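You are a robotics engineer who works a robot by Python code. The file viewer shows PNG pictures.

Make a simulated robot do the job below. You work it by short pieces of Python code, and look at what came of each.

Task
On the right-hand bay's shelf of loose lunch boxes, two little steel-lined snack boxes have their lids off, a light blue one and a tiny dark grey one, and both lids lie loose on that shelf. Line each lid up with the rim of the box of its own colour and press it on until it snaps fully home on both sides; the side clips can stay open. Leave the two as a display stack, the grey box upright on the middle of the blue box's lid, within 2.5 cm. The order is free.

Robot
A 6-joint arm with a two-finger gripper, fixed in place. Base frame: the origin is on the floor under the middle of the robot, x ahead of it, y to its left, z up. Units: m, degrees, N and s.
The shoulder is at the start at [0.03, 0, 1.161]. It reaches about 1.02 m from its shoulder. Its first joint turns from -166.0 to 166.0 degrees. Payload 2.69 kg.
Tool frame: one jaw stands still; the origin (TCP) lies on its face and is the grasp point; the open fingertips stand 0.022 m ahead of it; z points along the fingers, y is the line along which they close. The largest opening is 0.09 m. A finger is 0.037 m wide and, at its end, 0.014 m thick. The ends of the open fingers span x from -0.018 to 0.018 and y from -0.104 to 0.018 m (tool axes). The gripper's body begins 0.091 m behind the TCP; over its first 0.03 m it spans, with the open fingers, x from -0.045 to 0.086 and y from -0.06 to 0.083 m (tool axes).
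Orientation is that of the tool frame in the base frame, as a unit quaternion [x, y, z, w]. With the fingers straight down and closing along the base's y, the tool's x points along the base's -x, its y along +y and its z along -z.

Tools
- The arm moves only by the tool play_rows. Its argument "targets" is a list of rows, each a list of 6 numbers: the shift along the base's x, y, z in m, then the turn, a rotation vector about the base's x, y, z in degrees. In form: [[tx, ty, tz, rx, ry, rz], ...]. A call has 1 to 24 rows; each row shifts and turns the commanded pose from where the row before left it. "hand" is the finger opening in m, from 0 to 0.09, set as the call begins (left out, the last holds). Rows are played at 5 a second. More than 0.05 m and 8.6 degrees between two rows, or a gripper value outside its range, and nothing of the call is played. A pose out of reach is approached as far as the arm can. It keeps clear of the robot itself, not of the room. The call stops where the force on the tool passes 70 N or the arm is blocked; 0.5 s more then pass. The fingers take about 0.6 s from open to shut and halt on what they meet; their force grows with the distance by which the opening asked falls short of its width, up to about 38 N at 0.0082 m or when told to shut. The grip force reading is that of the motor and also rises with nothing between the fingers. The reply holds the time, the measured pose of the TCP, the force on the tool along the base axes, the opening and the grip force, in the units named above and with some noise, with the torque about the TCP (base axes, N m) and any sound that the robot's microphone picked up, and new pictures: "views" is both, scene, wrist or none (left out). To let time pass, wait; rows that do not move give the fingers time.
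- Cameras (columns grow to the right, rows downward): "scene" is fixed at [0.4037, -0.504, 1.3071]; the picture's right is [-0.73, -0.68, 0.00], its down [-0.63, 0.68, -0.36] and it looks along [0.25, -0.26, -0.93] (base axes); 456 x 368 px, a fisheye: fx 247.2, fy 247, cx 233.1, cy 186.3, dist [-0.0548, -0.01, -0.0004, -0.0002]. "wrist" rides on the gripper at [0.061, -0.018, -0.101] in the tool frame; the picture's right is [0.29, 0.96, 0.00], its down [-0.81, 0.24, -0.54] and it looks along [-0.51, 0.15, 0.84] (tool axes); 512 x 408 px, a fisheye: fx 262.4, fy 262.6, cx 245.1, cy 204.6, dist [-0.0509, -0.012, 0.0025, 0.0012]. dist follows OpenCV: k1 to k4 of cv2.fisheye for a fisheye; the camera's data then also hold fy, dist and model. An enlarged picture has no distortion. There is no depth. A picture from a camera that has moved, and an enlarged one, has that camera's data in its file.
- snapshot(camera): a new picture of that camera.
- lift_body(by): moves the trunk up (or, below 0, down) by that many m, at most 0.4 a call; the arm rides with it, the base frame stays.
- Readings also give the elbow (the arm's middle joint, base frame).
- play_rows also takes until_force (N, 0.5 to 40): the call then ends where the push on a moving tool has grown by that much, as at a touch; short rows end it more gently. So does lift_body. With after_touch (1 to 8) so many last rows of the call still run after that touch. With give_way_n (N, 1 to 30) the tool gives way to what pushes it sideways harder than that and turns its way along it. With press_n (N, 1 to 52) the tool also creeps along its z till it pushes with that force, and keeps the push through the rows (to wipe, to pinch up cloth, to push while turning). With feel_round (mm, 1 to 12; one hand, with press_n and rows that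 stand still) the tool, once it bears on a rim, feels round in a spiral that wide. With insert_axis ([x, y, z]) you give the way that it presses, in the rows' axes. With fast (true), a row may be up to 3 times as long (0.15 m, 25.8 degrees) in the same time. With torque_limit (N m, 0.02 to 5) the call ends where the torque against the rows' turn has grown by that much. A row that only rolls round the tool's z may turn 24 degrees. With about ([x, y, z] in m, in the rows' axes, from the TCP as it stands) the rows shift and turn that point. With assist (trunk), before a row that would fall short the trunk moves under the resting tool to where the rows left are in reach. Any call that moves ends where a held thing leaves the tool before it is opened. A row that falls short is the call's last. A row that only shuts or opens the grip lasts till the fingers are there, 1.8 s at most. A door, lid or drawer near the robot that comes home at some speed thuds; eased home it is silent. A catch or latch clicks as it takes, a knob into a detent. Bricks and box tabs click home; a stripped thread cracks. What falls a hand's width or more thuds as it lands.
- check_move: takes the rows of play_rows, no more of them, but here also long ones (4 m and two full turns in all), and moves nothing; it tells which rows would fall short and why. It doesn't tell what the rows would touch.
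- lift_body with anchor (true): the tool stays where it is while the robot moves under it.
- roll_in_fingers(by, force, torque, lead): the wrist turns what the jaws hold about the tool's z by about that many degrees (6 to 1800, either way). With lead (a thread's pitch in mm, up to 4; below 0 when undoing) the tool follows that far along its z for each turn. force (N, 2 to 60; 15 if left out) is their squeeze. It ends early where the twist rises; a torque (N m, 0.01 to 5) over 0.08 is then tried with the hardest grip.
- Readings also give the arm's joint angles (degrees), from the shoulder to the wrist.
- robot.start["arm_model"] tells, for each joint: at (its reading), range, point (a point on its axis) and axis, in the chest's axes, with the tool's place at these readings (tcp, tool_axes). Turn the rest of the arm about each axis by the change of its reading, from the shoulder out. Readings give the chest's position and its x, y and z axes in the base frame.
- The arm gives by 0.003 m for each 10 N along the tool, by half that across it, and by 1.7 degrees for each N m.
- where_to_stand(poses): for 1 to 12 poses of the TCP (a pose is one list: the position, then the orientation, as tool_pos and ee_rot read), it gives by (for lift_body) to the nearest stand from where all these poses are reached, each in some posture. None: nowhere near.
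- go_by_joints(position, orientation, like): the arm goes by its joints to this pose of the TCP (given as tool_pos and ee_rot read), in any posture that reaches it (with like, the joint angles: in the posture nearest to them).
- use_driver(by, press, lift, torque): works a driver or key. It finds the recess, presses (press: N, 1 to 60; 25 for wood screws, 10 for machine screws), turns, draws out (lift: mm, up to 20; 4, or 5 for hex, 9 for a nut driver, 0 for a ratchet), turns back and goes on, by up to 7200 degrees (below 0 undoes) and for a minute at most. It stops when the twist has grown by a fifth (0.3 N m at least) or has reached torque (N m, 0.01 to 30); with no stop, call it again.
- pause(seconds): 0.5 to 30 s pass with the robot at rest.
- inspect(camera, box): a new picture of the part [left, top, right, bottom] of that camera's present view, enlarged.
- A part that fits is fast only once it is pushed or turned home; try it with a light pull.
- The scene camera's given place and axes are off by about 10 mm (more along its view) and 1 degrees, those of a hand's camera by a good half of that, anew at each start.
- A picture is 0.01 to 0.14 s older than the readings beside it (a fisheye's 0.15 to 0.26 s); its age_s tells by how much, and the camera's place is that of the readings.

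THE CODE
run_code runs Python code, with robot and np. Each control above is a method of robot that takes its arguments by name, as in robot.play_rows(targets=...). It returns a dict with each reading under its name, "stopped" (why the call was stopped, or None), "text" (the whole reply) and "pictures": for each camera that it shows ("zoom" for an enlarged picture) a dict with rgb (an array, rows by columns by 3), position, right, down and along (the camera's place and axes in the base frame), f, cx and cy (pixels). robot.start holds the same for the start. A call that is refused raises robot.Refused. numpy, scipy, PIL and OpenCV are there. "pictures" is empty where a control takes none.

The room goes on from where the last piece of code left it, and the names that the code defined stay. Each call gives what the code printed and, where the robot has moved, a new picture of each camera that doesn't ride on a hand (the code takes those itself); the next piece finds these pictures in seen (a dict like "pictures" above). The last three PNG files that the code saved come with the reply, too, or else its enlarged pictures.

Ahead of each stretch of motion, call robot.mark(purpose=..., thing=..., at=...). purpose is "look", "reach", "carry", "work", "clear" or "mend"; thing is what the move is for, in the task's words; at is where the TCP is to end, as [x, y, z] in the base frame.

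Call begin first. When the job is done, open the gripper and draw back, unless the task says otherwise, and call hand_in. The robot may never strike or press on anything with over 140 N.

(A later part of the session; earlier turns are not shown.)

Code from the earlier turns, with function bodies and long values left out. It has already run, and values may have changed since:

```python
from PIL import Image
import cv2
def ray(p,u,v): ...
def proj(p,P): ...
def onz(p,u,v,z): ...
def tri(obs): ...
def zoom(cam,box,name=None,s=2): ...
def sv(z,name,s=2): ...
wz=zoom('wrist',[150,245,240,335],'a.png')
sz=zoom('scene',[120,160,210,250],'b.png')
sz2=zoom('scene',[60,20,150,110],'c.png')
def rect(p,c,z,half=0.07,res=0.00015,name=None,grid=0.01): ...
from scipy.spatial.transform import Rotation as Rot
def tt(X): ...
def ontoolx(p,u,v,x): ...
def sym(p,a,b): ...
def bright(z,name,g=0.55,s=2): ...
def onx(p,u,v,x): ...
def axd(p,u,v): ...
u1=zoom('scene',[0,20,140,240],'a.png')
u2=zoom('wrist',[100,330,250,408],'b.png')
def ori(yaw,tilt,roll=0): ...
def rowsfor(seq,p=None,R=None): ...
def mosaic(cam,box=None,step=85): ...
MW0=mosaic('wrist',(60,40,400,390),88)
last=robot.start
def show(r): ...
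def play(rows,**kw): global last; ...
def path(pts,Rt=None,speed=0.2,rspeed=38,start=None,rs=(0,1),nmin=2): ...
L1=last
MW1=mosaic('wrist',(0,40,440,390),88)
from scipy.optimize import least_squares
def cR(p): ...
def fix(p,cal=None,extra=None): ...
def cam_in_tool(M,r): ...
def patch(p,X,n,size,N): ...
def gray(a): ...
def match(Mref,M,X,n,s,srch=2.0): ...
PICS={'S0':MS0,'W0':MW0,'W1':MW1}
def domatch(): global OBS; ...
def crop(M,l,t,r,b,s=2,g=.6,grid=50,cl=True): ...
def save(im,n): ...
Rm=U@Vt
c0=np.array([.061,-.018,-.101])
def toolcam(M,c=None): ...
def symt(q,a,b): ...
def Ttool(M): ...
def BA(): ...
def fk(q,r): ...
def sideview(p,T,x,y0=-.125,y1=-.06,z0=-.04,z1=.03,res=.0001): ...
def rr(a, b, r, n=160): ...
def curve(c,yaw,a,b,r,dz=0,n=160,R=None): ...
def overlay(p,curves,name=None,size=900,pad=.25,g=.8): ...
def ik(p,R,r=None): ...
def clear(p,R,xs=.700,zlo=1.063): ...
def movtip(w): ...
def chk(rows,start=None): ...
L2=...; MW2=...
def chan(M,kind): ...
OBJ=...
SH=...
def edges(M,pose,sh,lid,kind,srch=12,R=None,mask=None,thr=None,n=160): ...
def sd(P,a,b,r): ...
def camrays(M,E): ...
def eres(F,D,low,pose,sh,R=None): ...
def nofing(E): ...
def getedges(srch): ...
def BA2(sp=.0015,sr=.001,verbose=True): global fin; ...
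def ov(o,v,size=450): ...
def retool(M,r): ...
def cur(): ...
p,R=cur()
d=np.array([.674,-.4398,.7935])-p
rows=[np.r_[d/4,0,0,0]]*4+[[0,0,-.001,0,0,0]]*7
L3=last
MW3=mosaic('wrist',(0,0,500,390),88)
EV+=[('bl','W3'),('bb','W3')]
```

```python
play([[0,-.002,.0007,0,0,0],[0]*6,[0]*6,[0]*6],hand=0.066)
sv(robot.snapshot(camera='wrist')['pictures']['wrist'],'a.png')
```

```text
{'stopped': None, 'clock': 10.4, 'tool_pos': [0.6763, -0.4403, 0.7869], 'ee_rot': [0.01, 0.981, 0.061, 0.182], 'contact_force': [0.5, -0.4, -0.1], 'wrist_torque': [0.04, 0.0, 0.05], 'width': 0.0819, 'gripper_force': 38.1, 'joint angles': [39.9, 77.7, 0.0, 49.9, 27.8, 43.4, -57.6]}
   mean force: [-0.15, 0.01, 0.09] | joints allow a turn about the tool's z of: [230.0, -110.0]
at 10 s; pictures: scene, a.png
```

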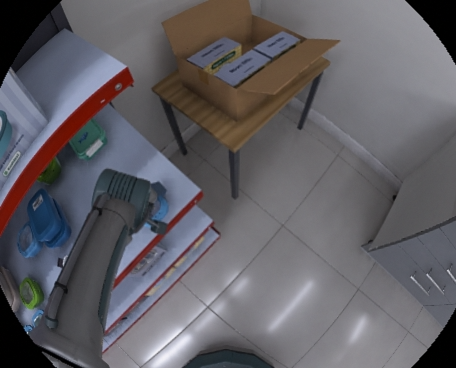

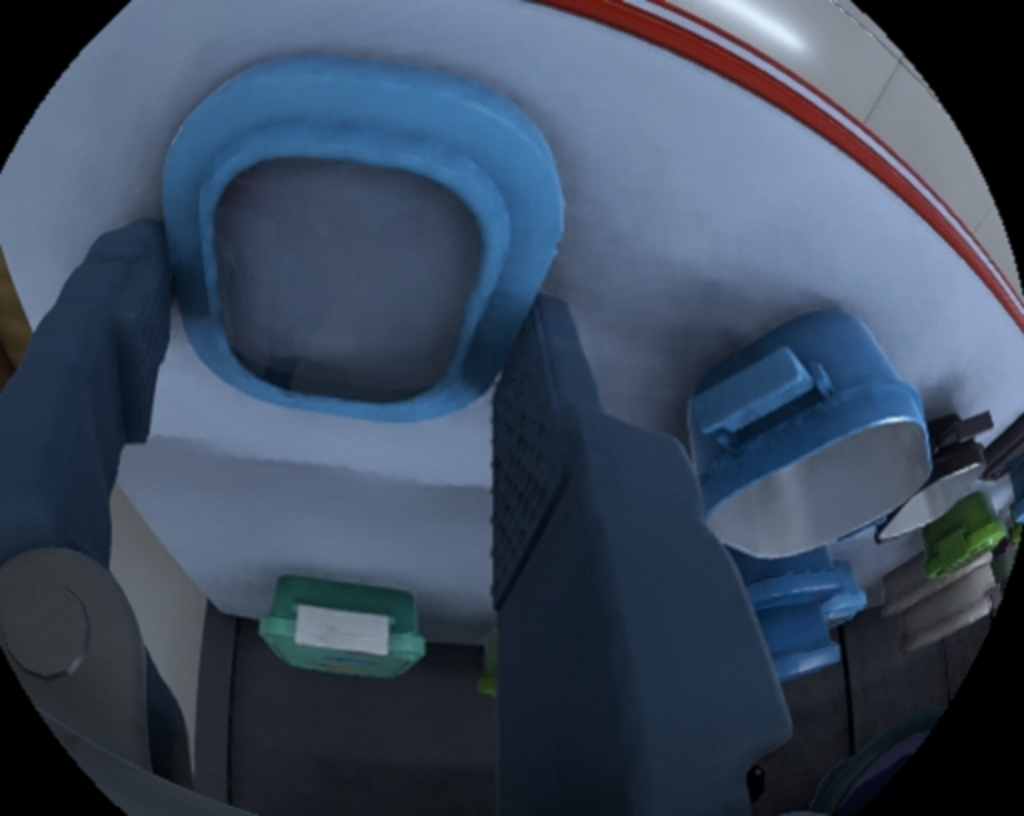

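```python
def movmask(M,w):
    q=toolcam(M);m=movtip(w);P=np.array([[x,*v] for x in(-.0165,.0165) for v in list(m)+[m[0]+[.01,-.02],m[0]+[-.02,-.02]]]);H=cv2.convexHull(proj(q,P).astype(np.float32))
    return lambda E: nofing(E)&np.array([cv2.pointPolygonTest(H,(float(u),float(v)),True)<-15 for u,v in E])
def fit6(M,c,R,sh,kind,lid=True,mask=None,sr=(40,15,6),dof=6,thr=None):
    c=np.array(c,float);F=fix(M)
    for srch in sr:
        E,low=edges(M,np.r_[c,0],sh,lid,kind,srch,R=R,mask=mask,thr=thr,n=240);D=camrays(M,E)
        def rv(x): return Rot.from_rotvec(x[3:]*20*([1,1,1] if dof==6 else np.array([0,0,1])))
        f=lambda x: np.r_[eres(F,D,low,np.r_[c+x[:3],0],sh,rv(x)*R)/.002,x/.05]
        s=least_squares(f,np.zeros(6),loss='cauchy',x_scale=.001);c=c+s.x[:3];R=rv(s.x)*R
    print('fit n',len(E),'res',np.median(np.abs(s.fun)).round(2),c.round(4),'ypr',R.as_euler('ZYX',degrees=True).round(2));return c,R
def shot(box=(0,0,360,300)):
    M=mosaic('wrist',box,88);retool(M,last);M['r']=last;return M
def tp(M): p,R=Ttool(M);return p,Rot.from_matrix(R)
MW4=shot();c,Rl=fit6(MW4,OBJ['bl'][:3],Rot.identity(),SH['bl'],'blue',mask=movmask(MW4,.082))
p,R=tp(MW4);off=R.inv().apply(c-p);Rrel=R.inv()*Rl;print(off,Rrel.as_rotvec(degrees=True))
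def opath(off,pts,Rt,start=None,**kw):
    p,R=start or cur();c=p+R.apply(off);rows=path(pts,Rt,start=(c,R),**kw);out=[];tr=[]
    for r in rows:
        c=c+r[:3];R=Rot.from_rotvec(r[3:],degrees=True)*R;q=c-R.apply(off);out.append(np.r_[q-p,r[3:]]);p=q;tr.append(c)
    return out,np.array(tr)
Rz=lambda a: Rot.from_euler('z',a,degrees=True)
Rt=Rz(64.4)*Rrel.inv()
rows,tr=opath(off,[[.666,-.482,.85],[.662,-.47,.85],[.672,-.335,.85],[.683,-.3325,.823]],Rt,start=(p,R),speed=.16,rspeed=40,rs=(.18,.97))
print(tr.round(3),np.abs(rows).max(0));chk(rows)
```

```text
rot diff [ 0.1   0.   -0.04] pos diff [-0.0006 -0.0004  0.0001]
fit n 186 res 0.11 [ 0.6693 -0.4805  0.7719] ypr [ 0.02 -0.23  0.03]
[ 0.01012691 -0.04173076  0.00668282] [  -1.7488191  -158.92335894   -9.95924276]
[[ 0.669 -0.481  0.774]
 [ 0.669 -0.481  0.781]
 [ 0.668 -0.48   0.791]
 [ 0.668 -0.479  0.804]
 [ 0.667 -0.475  0.819]
 [ 0.666 -0.464  0.833]
 [ 0.667 -0.447  0.84 ]
 [ 0.667 -0.428  0.844]
 [ 0.669 -0.409  0.845]
 [ 0.671 -0.39   0.844]
 [ 0.673 -0.373  0.842]
 [ 0.675 -0.358  0.839]
 [ 0.677 -0.345  0.835]
 [ 0.68  -0.337  0.83 ]
 [ 0.682 -0.333  0.825]
 [ 0.683 -0.332  0.823]] [0.00545489 0.01783617 0.0150193  0.01838749 0.02172103 7.6001763 ]
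clear [0.0741, 0.0717, 0.0684, 0.0653, 0.0642, 0.0643, 0.063, 0.0596, 0.0543, 0.0477, 0.0401, 0.0321, 0.0243, 0.0174, 0.014, 0.0133] every row is in reach
at 10 s; pictures: scene, 187_zoom.png, 188_zoom.png, 189_zoom.png
```

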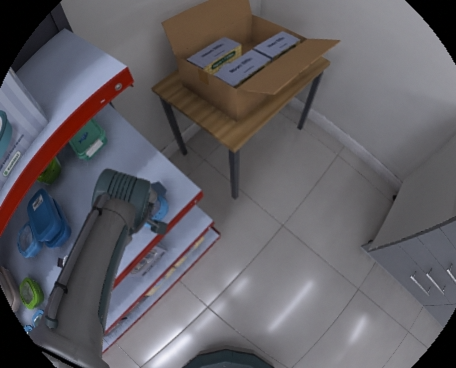

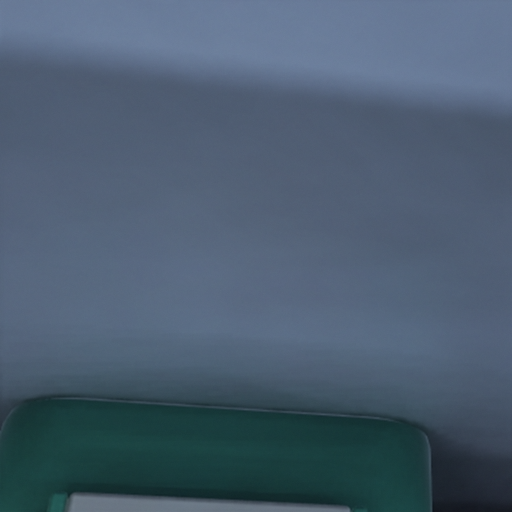

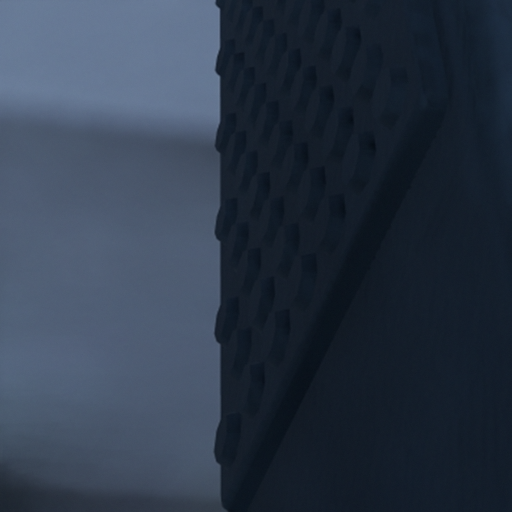

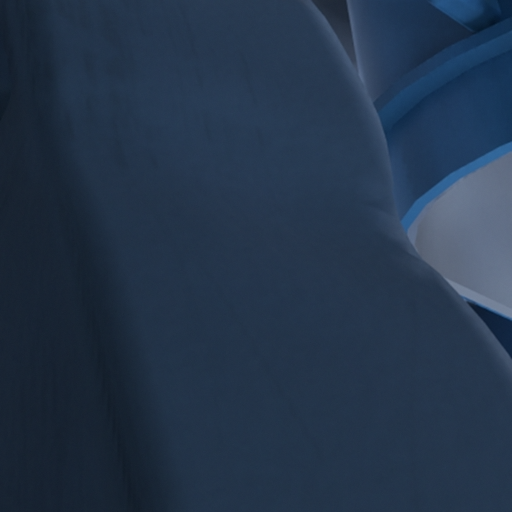

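```python
rows,tr=opath(off,[[.666,-.482,.855],[.662,-.47,.855],[.670,-.35,.855],[.681,-.333,.838]],Rt,start=(p,R),speed=.16,rspeed=40,rs=(.18,1))
if chk(rows)>.01:
    robot.mark(purpose='carry',thing='light blue lid onto the light blue box',at=[float(x) for x in np.array([.683,-.3325,.807])-Rt.apply(off)])
    play(rows)
    MW5=shot((0,0,440,390));Image.fromarray(MW5['rgb']).resize((1280,1020)).save('a.png')
    zs=zoom('scene',[0,130,170,300],'b.png')
```

```text
clear [0.074, 0.0712, 0.0676, 0.0645, 0.0641, 0.0643, 0.0625, 0.0584, 0.0524, 0.0452, 0.0374, 0.0295, 0.0226, 0.0173, 0.0152] every row is in reach
{'stopped': None, 'clock': 13.7, 'tool_pos': [0.6495, -0.3089, 0.8554], 'ee_rot': [-0.511, 0.838, 0.147, 0.119], 'contact_force': [0.2, -0.3, 0.4], 'wrist_torque': [-0.01, -0.01, -0.02], 'width': 0.0819, 'gripper_force': 37.8, 'joint angles': [33.3, 69.3, 0.0, 56.6, 21.8, 65.3, -107.2]}
   joints allow a turn about the tool's z of: [280.0, -60.0]
rot diff [ 0.01 -0.13 -0.02] pos diff [-0.0001 -0.0009  0.0007]
at 14 s; pictures: scene, a.png, b.png
```

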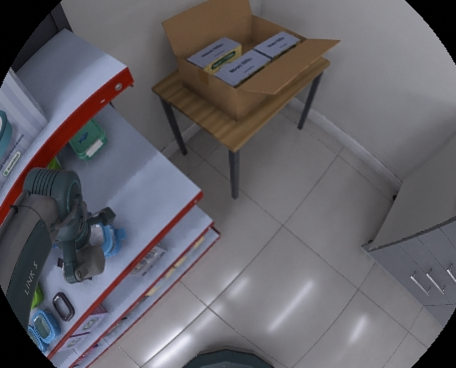

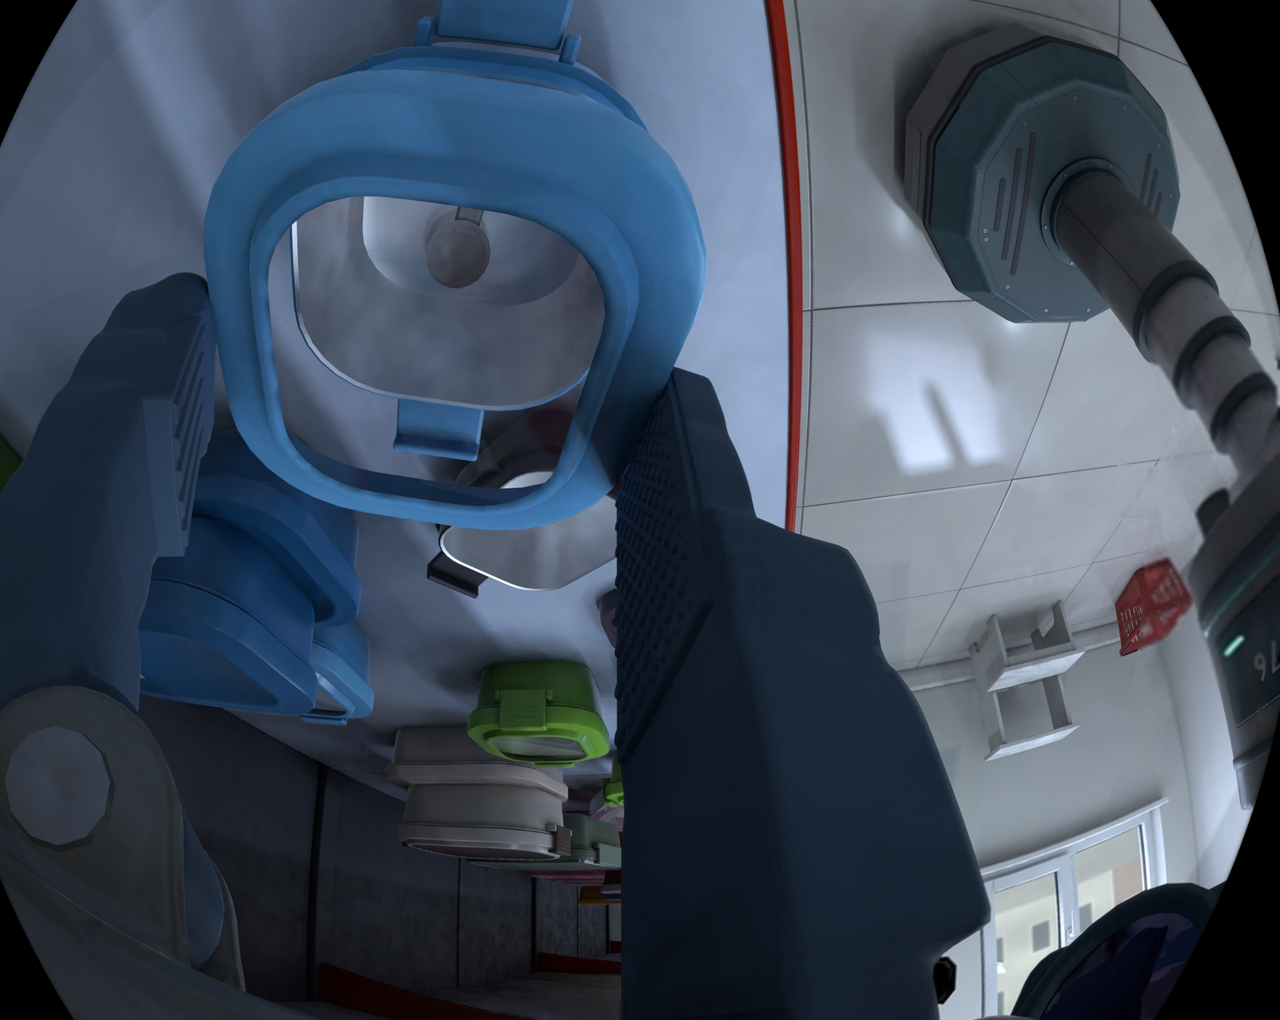

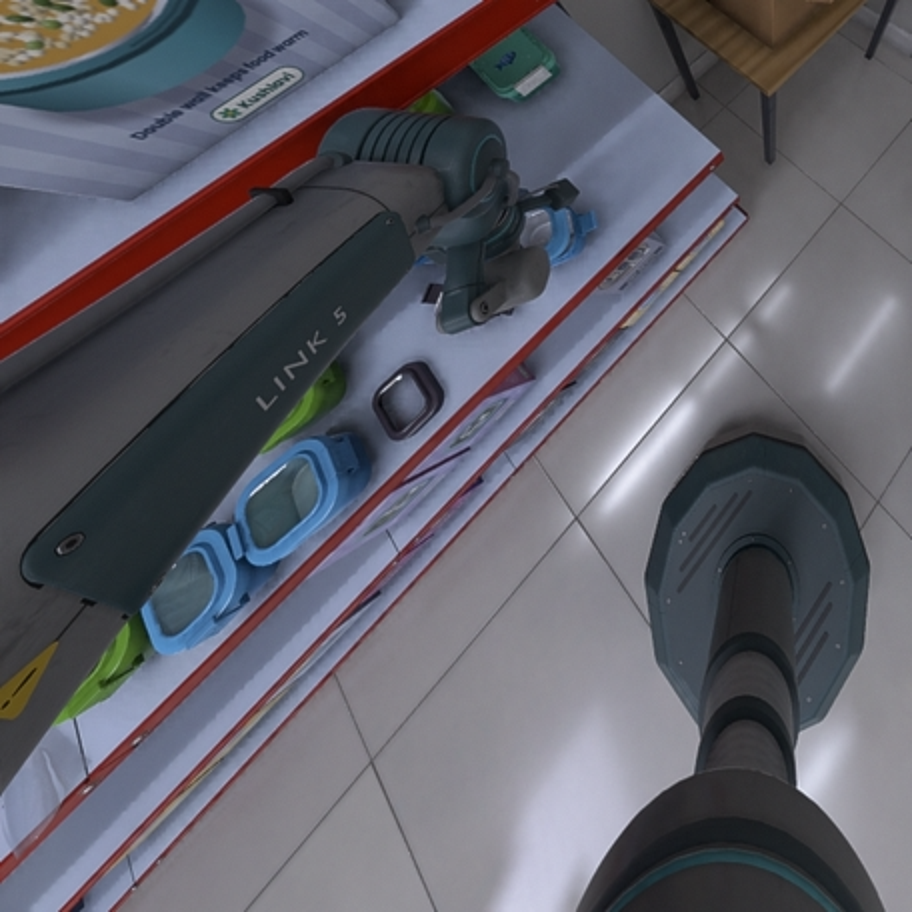

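```python
p,R=tp(MW5);c=p+R.apply(off);Rl=R*Rrel;print(c,Rl.as_euler('ZYX',degrees=True))
cs=[curve(c,0,*SH['bl'][:3],R=Rl)[0],curve(OBJ['bb'][:3],OBJ['bb'][3],*SH['bb'][:3])[0],curve(c,0,*SH['bl'][:3],R=Rl,dz=-.01)[0]]
overlay(fix(MW5),cs,'a.png',size=1200,pad=.08)
zs=zoom('scene',[80,205,135,260]);zs['cam']='scene';overlay(fix(zs),cs,'b.png',size=900,pad=.15);
```

```text
[ 0.68253785 -0.33288897  0.8405104 ] [63.99784346  0.08317133 -0.09876869]
at 14 s; pictures: a.png, b.png
```

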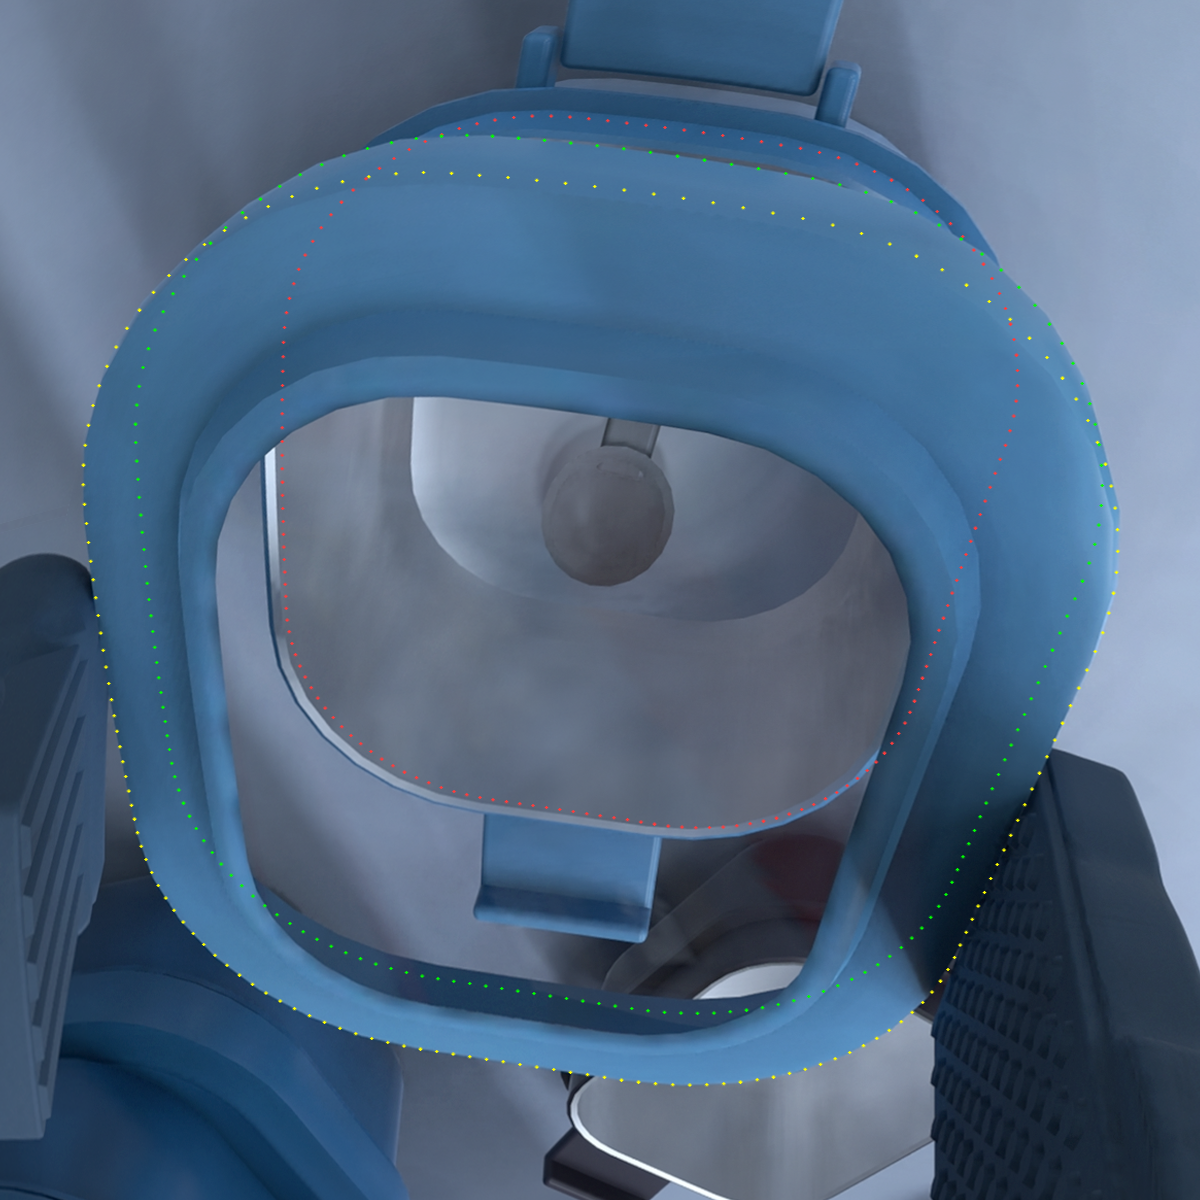

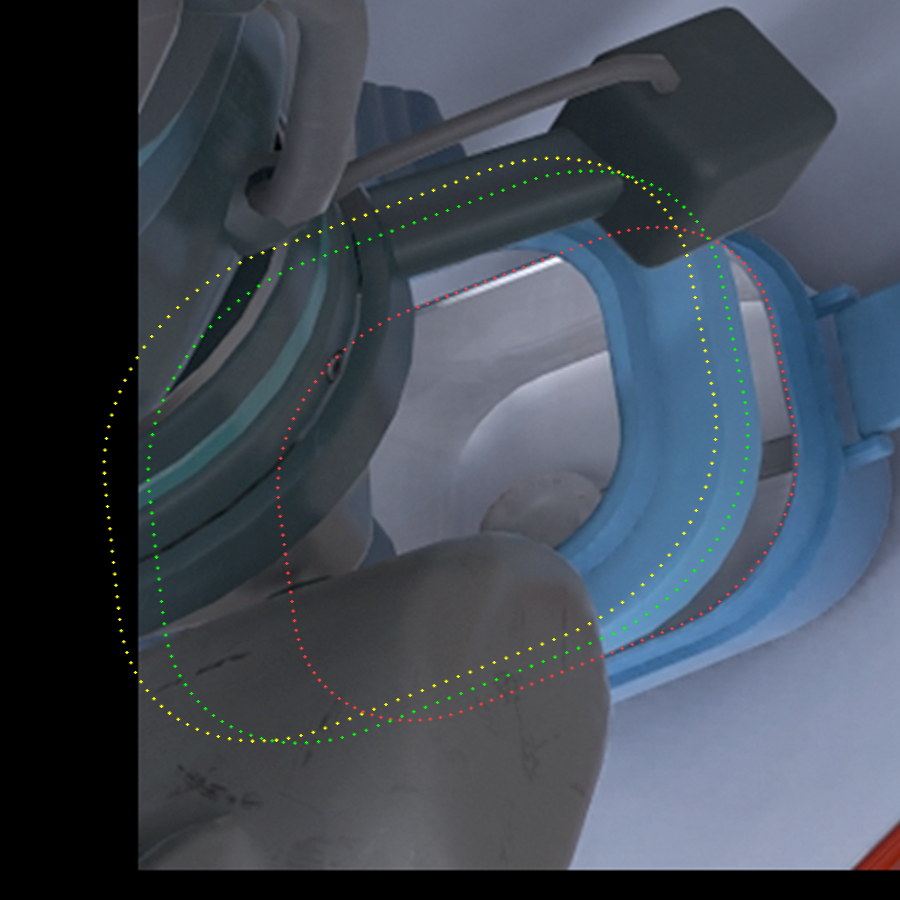

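```python
def unov(p,curves,size,pad,pts):
    A=np.vstack([proj(p,c) for c in curves]);lo=A.min(0);hi=A.max(0);m=(lo+hi)/2;h=(hi-lo).max()*(.5+pad);s=size/(2*h);return np.array(pts)/s+(m-h)
def fitpts(M,E,pose,sh,low=None,zs=.003):
    D=camrays(M,E);F=fix(M);low=np.zeros(len(E),bool) if low is None else low
    s=least_squares(lambda x:np.r_[eres(F,D,low,pose+x*[1,1,1,1000],sh)/.002,x[2]/zs,x[3]/.002],np.zeros(4),loss='soft_l1',x_scale=.001);print((pose+s.x*[1,1,1,1000]).round(4),s.fun.round(1));return pose+s.x*[1,1,1,1000]
E=unov(fix(MW5),cs,1200,.08,[(266,460),(267,540),(272,630),(281,672),(297,708),(323,742),(356,769),(397,791),(441,804),(490,812),(570,823),(660,834),(710,836),(760,828),(805,810),(842,787),(700,151),(780,165),(840,180)])
bb5=fitpts(MW5,E,OBJ['bb'],SH['bb']);fitpts(MW5,E,OBJ['bb'],SH['bb'],zs=.0001)
E2=unov(fix(zs),cs,900,.15,[(728,265),(742,310),(752,380),(761,440),(757,490),(738,540),(715,580),(675,620),(620,648)])
fitpts(zs,E2,np.r_[c,64.],SH['bl'],np.ones(9,bool),zs=.0001)
cs2=[curve(bb5[:3],bb5[3],*SH['bb'][:3])[0]];overlay(fix(MW5),cs2,'a.png',size=1200,pad=.08);
```

```text
[ 0.6855 -0.3317  0.805  64.5222] [-1.  -0.5 -0.5  0.1  1.   1.6  1.5  1.1  0.1 -0.3 -0.6 -1.3 -0.4 -0.  -0.2  0.2  0.1 -0.5  0.7  0.2  0.1]
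[ 0.6858 -0.3314  0.8044 65.0944] [-1.  -0.2  0.1  0.6  1.4  1.9  1.8  1.3  0.3 -0.2 -0.2 -0.7  0.2  0.6  0.5  0.8  1.   0.2  1.7  0.8  0.3]
[ 0.6789 -0.3333  0.8405 63.8704] [-0.1  0.3 -0.1 -0.2 -0.  -0.1  0.3  0.3 -0.4 -0.  -0.1]
at 14 s; pictures: a.png
```

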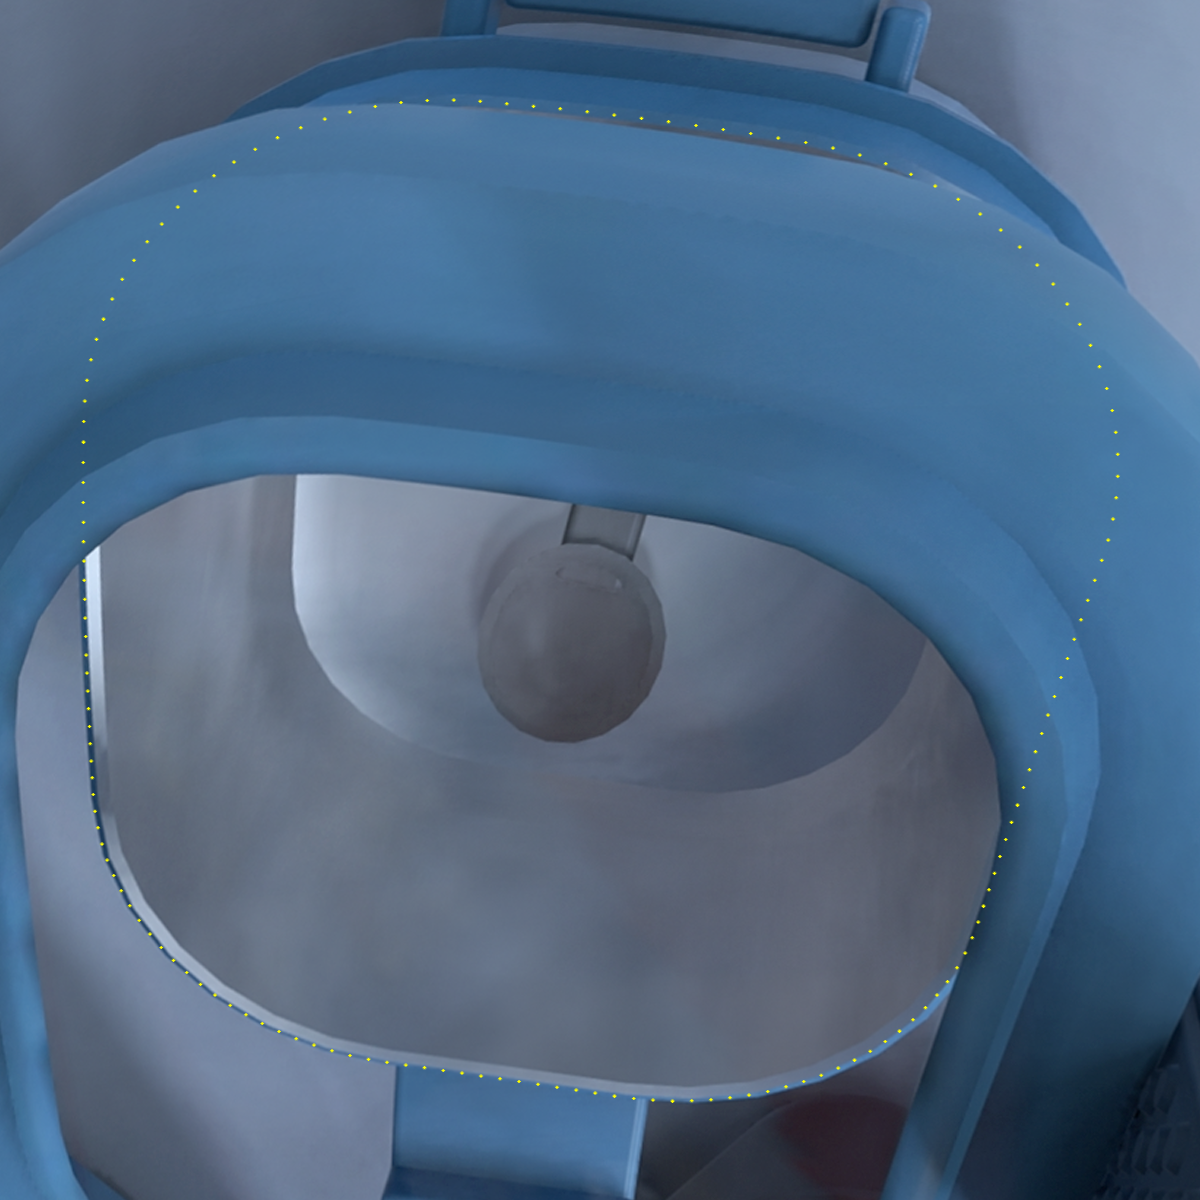

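```python
tgt=np.array([.6857,-.3318,.8185]);Rt=Rz(64.5)*Rrel.inv()
rows,tr=opath(off,[tgt],Rt,start=(p,R),speed=.05)
play(rows)
MW6=shot();p,R=tp(MW6);c=p+R.apply(off);Rl=R*Rrel;print(c,Rl.as_euler('ZYX',degrees=True))
cs=[curve(c,0,*SH['bl'][:3],R=Rl)[0],curve(bb5[:3],bb5[3],*SH['bb'][:3])[0],curve(c,0,*SH['bl'][:3],R=Rl,dz=-.01)[0]]
overlay(fix(MW6),cs,'a.png',size=1200,pad=.08)
zs=zoom('scene',[80,205,135,260]);zs['cam']='scene'
cb=np.r_[OBJ['bb'][:2],c[2]-.0007];cs3=[curve(cb,64.4,*SH['bl'][:3])[0],curve(OBJ['bb'][:3],64.4,*SH['bb'][:3])[0],curve(cb,64.4,*SH['bl'][:3],dz=-.01)[0]];overlay(fix(zs),cs3,'b.png',size=900,pad=.15);
```

```text
{'stopped': None, 'clock': 14.8, 'tool_pos': [0.6525, -0.3079, 0.8322], 'ee_rot': [-0.514, 0.836, 0.148, 0.12], 'contact_force': [-0.7, -0.1, -1.1], 'wrist_torque': [0.02, 0.0, -0.01], 'width': 0.0819, 'gripper_force': 38.5, 'joint angles': [33.0, 72.2, 0.0, 54.2, 21.9, 64.9, -107.6]}
   joints allow a turn about the tool's z of: [280.0, -60.0]
rot diff [-0.06  0.06  0.05] pos diff [0.0004 0.0002 0.001 ]
[ 0.68571601 -0.3315951   0.81723641] [64.46959086  0.04019644 -0.000866  ]
at 15 s; pictures: scene, a.png, b.png
```

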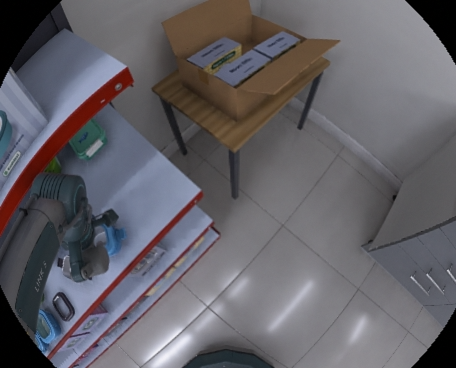

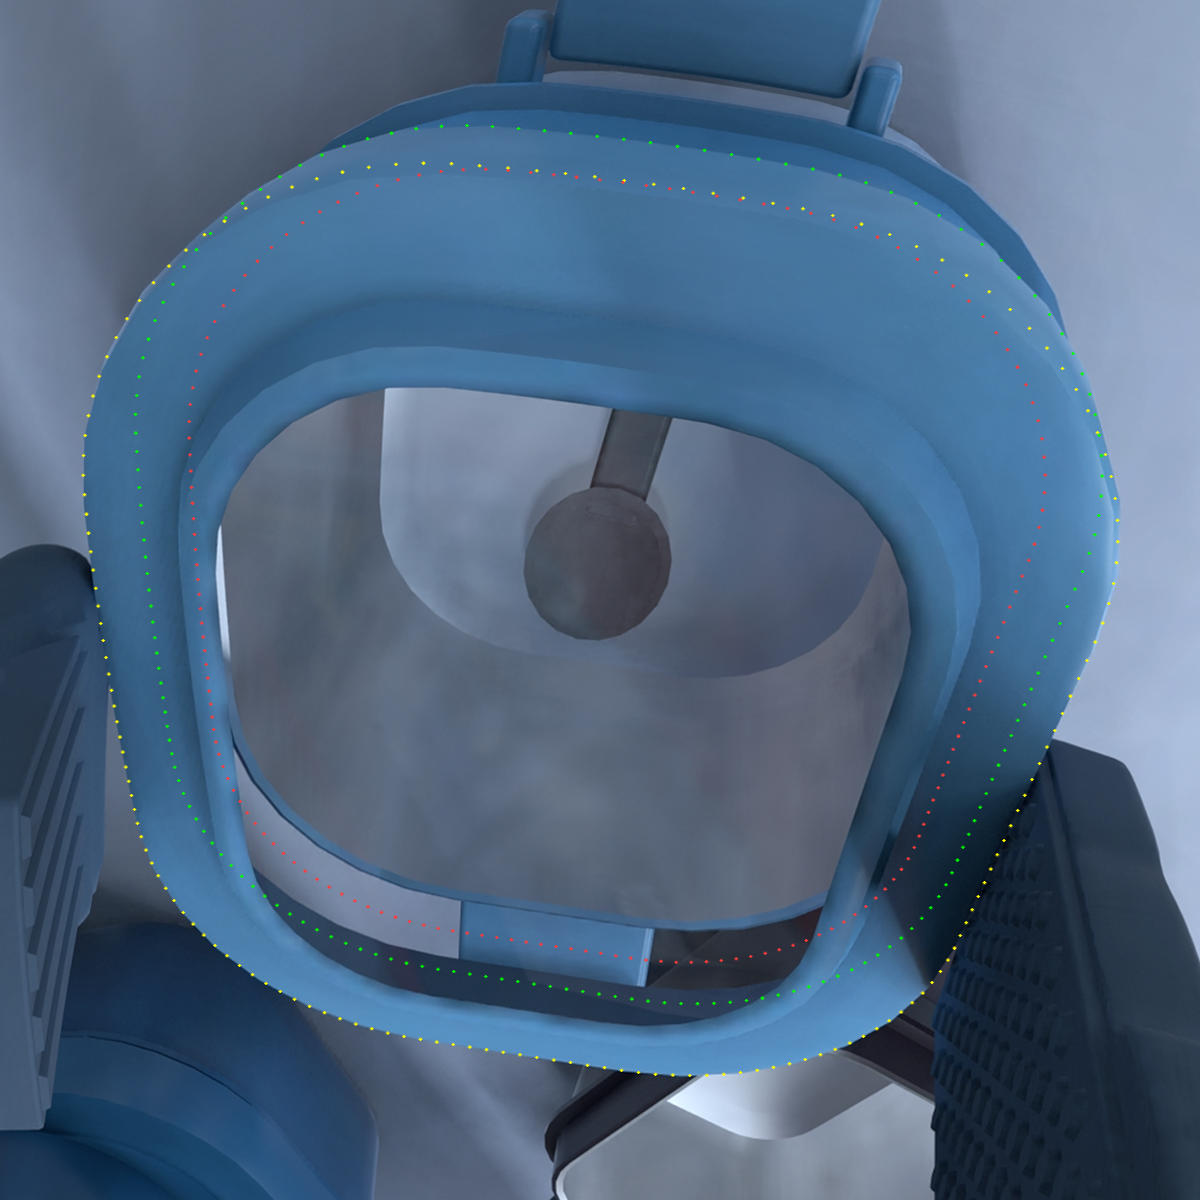

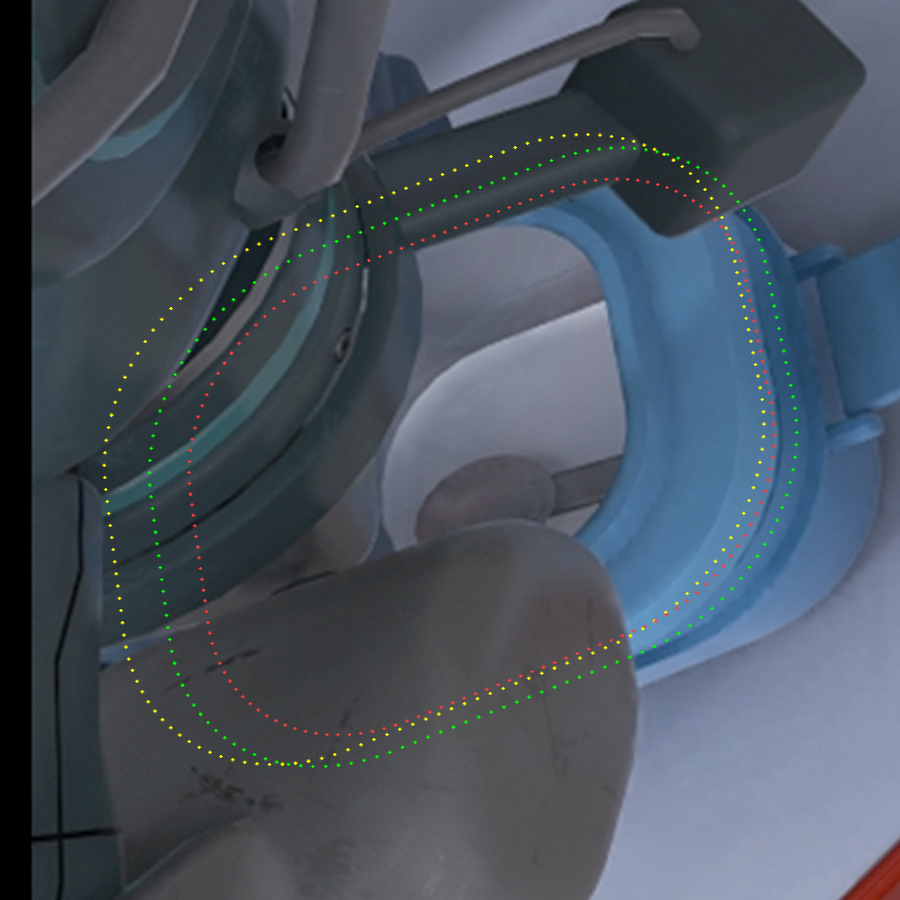

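```python
def settle(t=.5):
    global last
    last=robot.pause(seconds=t);show(last)
settle()
MW6=shot();p,R=tp(MW6);c=p+R.apply(off);Rl=R*Rrel;print(c,Rl.as_euler('ZYX',degrees=True),MW6['age_s'])
cs=[curve(c,0,*SH['bl'][:3],R=Rl)[0],curve(bb5[:3],bb5[3],*SH['bb'][:3])[0],curve(c,0,*SH['bl'][:3],R=Rl,dz=-.01)[0]]
overlay(fix(MW6),cs,'a.png',size=1200,pad=.08)
zs=zoom('scene',[80,205,135,260]);zs['cam']='scene'
cb=np.r_[OBJ['bb'][:2],c[2]-.0007];cs3=[curve(cb,64.4,*SH['bl'][:3])[0],curve(OBJ['bb'][:3],64.4,*SH['bb'][:3])[0],curve(cb,64.4,*SH['bl'][:3],dz=-.01)[0]];overlay(fix(zs),cs3,'b.png',size=900,pad=.15);
```

```text
{'stopped': None, 'clock': 15.3, 'tool_pos': [0.6524, -0.3079, 0.8327], 'ee_rot': [-0.514, 0.836, 0.147, 0.12], 'contact_force': [-0.1, 0.3, -0.5], 'wrist_torque': [0.0, 0.06, 0.01], 'width': 0.0819, 'gripper_force': 37.8, 'joint angles': [33.0, 72.2, 0.0, 54.2, 21.9, 64.9, -107.6]}
   mean force: [0.63, 0.08, -0.25]
rot diff [0.09 0.07 0.09] pos diff [-0.0008 -0.0004  0.0002]
[ 0.68564055 -0.33156594  0.81774475] [64.49727794 -0.0267063  -0.02450463] 0.226
at 15 s; pictures: scene, a.png, b.png
```

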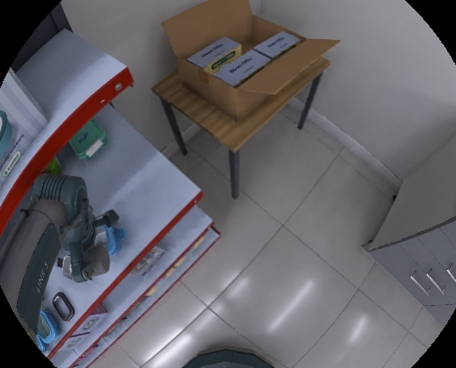

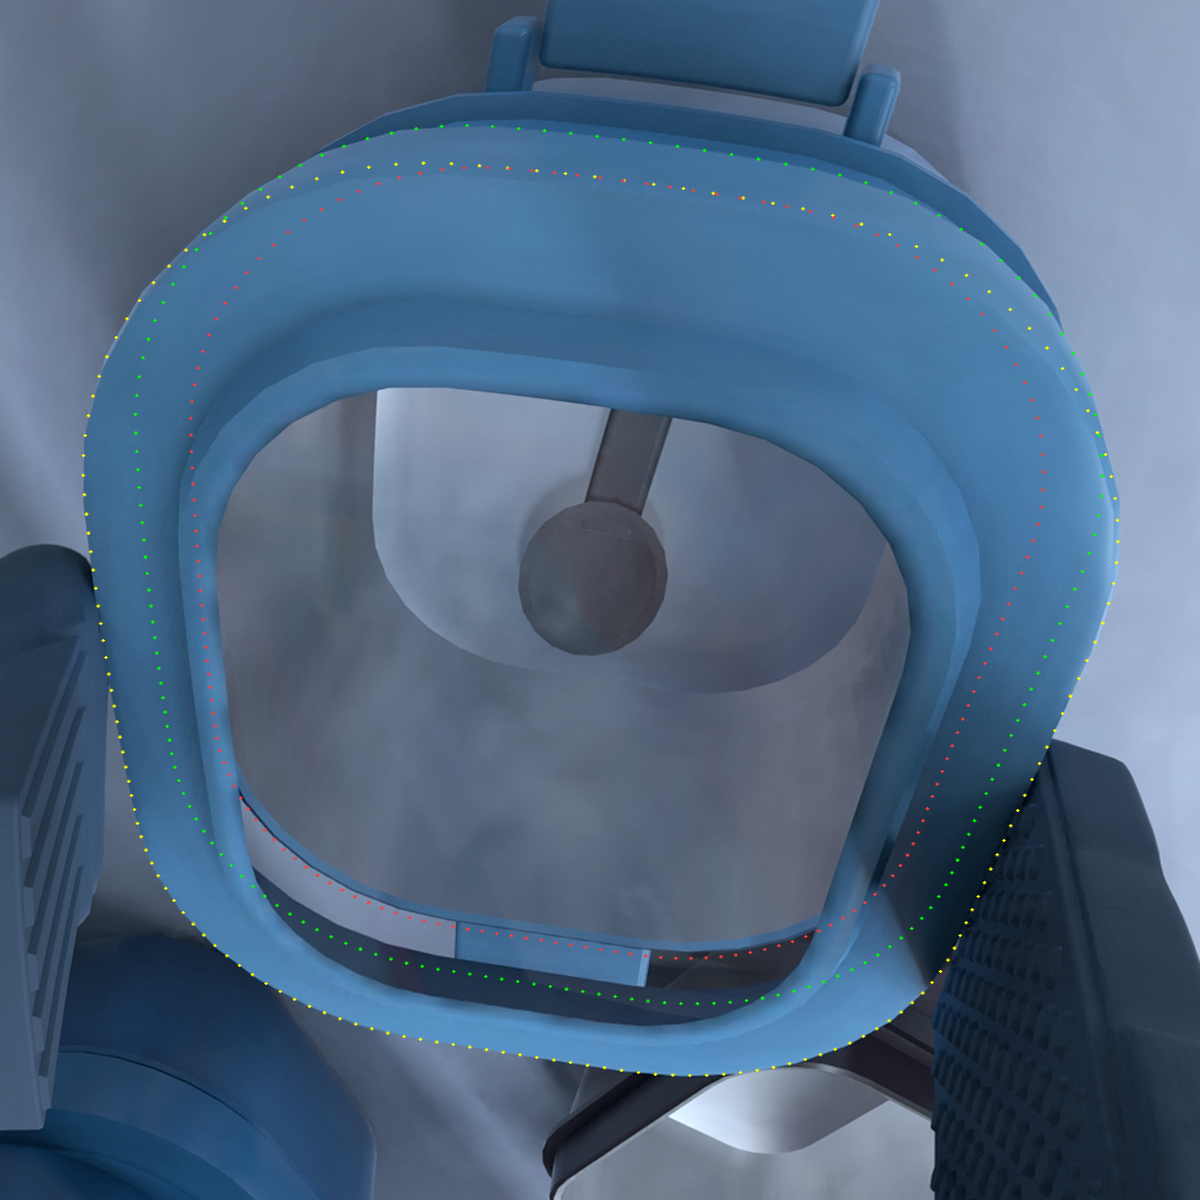

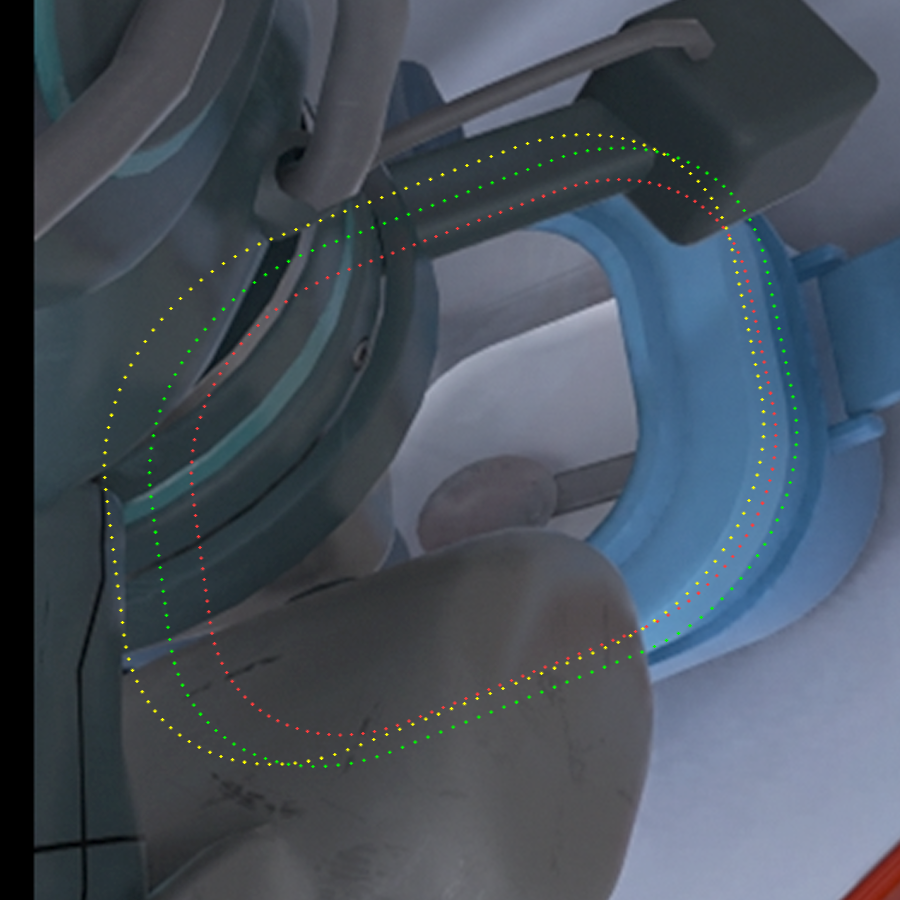

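```python
def inframe(M,E,c,Rl,dz):
    F=fix(M);return np.array([Rl.inv().apply(onz(F,*e,c[2]+dz)-c) for e in E])
cs5=[curve(tp(MW5)[0]+tp(MW5)[1].apply(off),0,*SH['bl'][:3],R=tp(MW5)[1]*Rrel)[0],curve(OBJ['bb'][:3],OBJ['bb'][3],*SH['bb'][:3])[0],curve(tp(MW5)[0]+tp(MW5)[1].apply(off),0,*SH['bl'][:3],R=tp(MW5)[1]*Rrel,dz=-.01)[0]]
E5=unov(fix(MW5),cs5,1200,.08,[(516,88),(846,126),(700,100),(484,816),(660,840),(420,113),(965,208)])
print(inframe(MW5,E5,bb5[:3],Rz(bb5[3]),-.009).round(4))
E6=unov(fix(MW6),cs,1200,.08,[(486,92),(881,146),(700,109),(457,922),(650,950),(385,118),(1010,232)])
print(inframe(MW6,E6,np.r_[c[:2],.8043],Rl,-.009).round(4))
E=unov(fix(MW6),cs,1200,.08,[(243,788),(268,821),(300,851),(330,872),(365,892),(410,908),(460,918),(550,933),(650,947),(710,948),(765,942),(810,928)])
bb6=fitpts(MW6,E,OBJ['bb'],SH['bb'],zs=.0005);print(c)
E2=unov(fix(zs),cs3,900,.15,[(755,235),(768,280),(781,360),(789,440),(783,500),(760,555),(725,600),(690,630),(655,650)])
fitpts(zs,E2,np.r_[c,64.4],SH['bl'],np.ones(9,bool),zs=.0001);print(OBJ['bb'])
```

```text
[[-0.0465 -0.0159 -0.009 ]
 [-0.047   0.016  -0.009 ]
 [-0.0472  0.002  -0.009 ]
 [ 0.0543 -0.0113 -0.009 ]
 [ 0.0538  0.0135 -0.009 ]
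 [-0.0432 -0.0253 -0.009 ]
 [-0.041   0.0292 -0.009 ]]
[[-0.0482 -0.0156 -0.009 ]
 [-0.0483  0.0164 -0.009 ]
 [-0.0487  0.0018 -0.009 ]
 [ 0.0552 -0.0118 -0.009 ]
 [ 0.0548  0.0131 -0.009 ]
 [-0.0453 -0.024  -0.009 ]
 [-0.0434  0.0284 -0.009 ]]
[ 0.6849 -0.3323  0.8044 64.5485] [ 0.2 -0.  -0.1 -0.2  0.3  0.  -0.2  0.2 -0.2 -0.4  0.2  0.2  0.1  0.1]
[ 0.68564055 -0.33156594  0.81774475]
[ 0.6823 -0.3319  0.8177 63.8941] [ 0.2  0.2 -0.1 -0.5 -0.1  0.2  0.1  0.1 -0.1  0.  -0.3]
[ 0.68293879 -0.33247727  0.80431215 64.40974699]
at 15 s; pictures: none, as the robot has not moved
```

```python
def lidnow(off,Rrel):
    p,R=cur();c=p+R.apply(off);print('held at',c.round(4),(R*Rrel).as_euler('ZYX',degrees=True).round(2));return c
robot.mark(purpose='work',thing='press the light blue lid onto its box',at=[.652,-.3084,.821])
play([[-.0003,-.0005,-.002,0,0,0]]+[[0,0,-.0012,0,0,0]]*10,until_force=10)
lidnow(off,Rrel);settle();lidnow(off,Rrel)
sv(robot.snapshot(camera='wrist')['pictures']['wrist'],'a.png');zs=zoom('scene',[80,205,135,260],'b.png')
```

```text
{'stopped': None, 'clock': 17.9, 'tool_pos': [0.6507, -0.3096, 0.8207], 'ee_rot': [-0.515, 0.836, 0.147, 0.122], 'contact_force': [0.1, 2.9, 8.8], 'wrist_torque': [0.0, -0.03, -0.04], 'width': 0.0819, 'gripper_force': 38.0, 'joint angles': [33.2, 73.5, 0.0, 53.4, 22.1, 64.5, -108.2]}
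   joints allow a turn about the tool's z of: [280.0, -60.0] | heard: snap
held at [ 0.684  -0.3333  0.8059] [64.47 -0.16 -0.27]
{'stopped': None, 'clock': 18.4, 'tool_pos': [0.6508, -0.3097, 0.8207], 'ee_rot': [-0.515, 0.836, 0.147, 0.122], 'contact_force': [-2.8, 3.0, 9.9], 'wrist_torque': [0.04, -0.13, 0.04], 'width': 0.0819, 'gripper_force': 37.8, 'joint angles': [33.2, 73.6, 0.0, 53.2, 22.1, 64.6, -108.1]}
   mean force: [-1.98, 3.12, 8.93]
held at [ 0.6841 -0.3334  0.8059] [64.47 -0.16 -0.27]
at 18 s; pictures: scene, a.png, b.png
```

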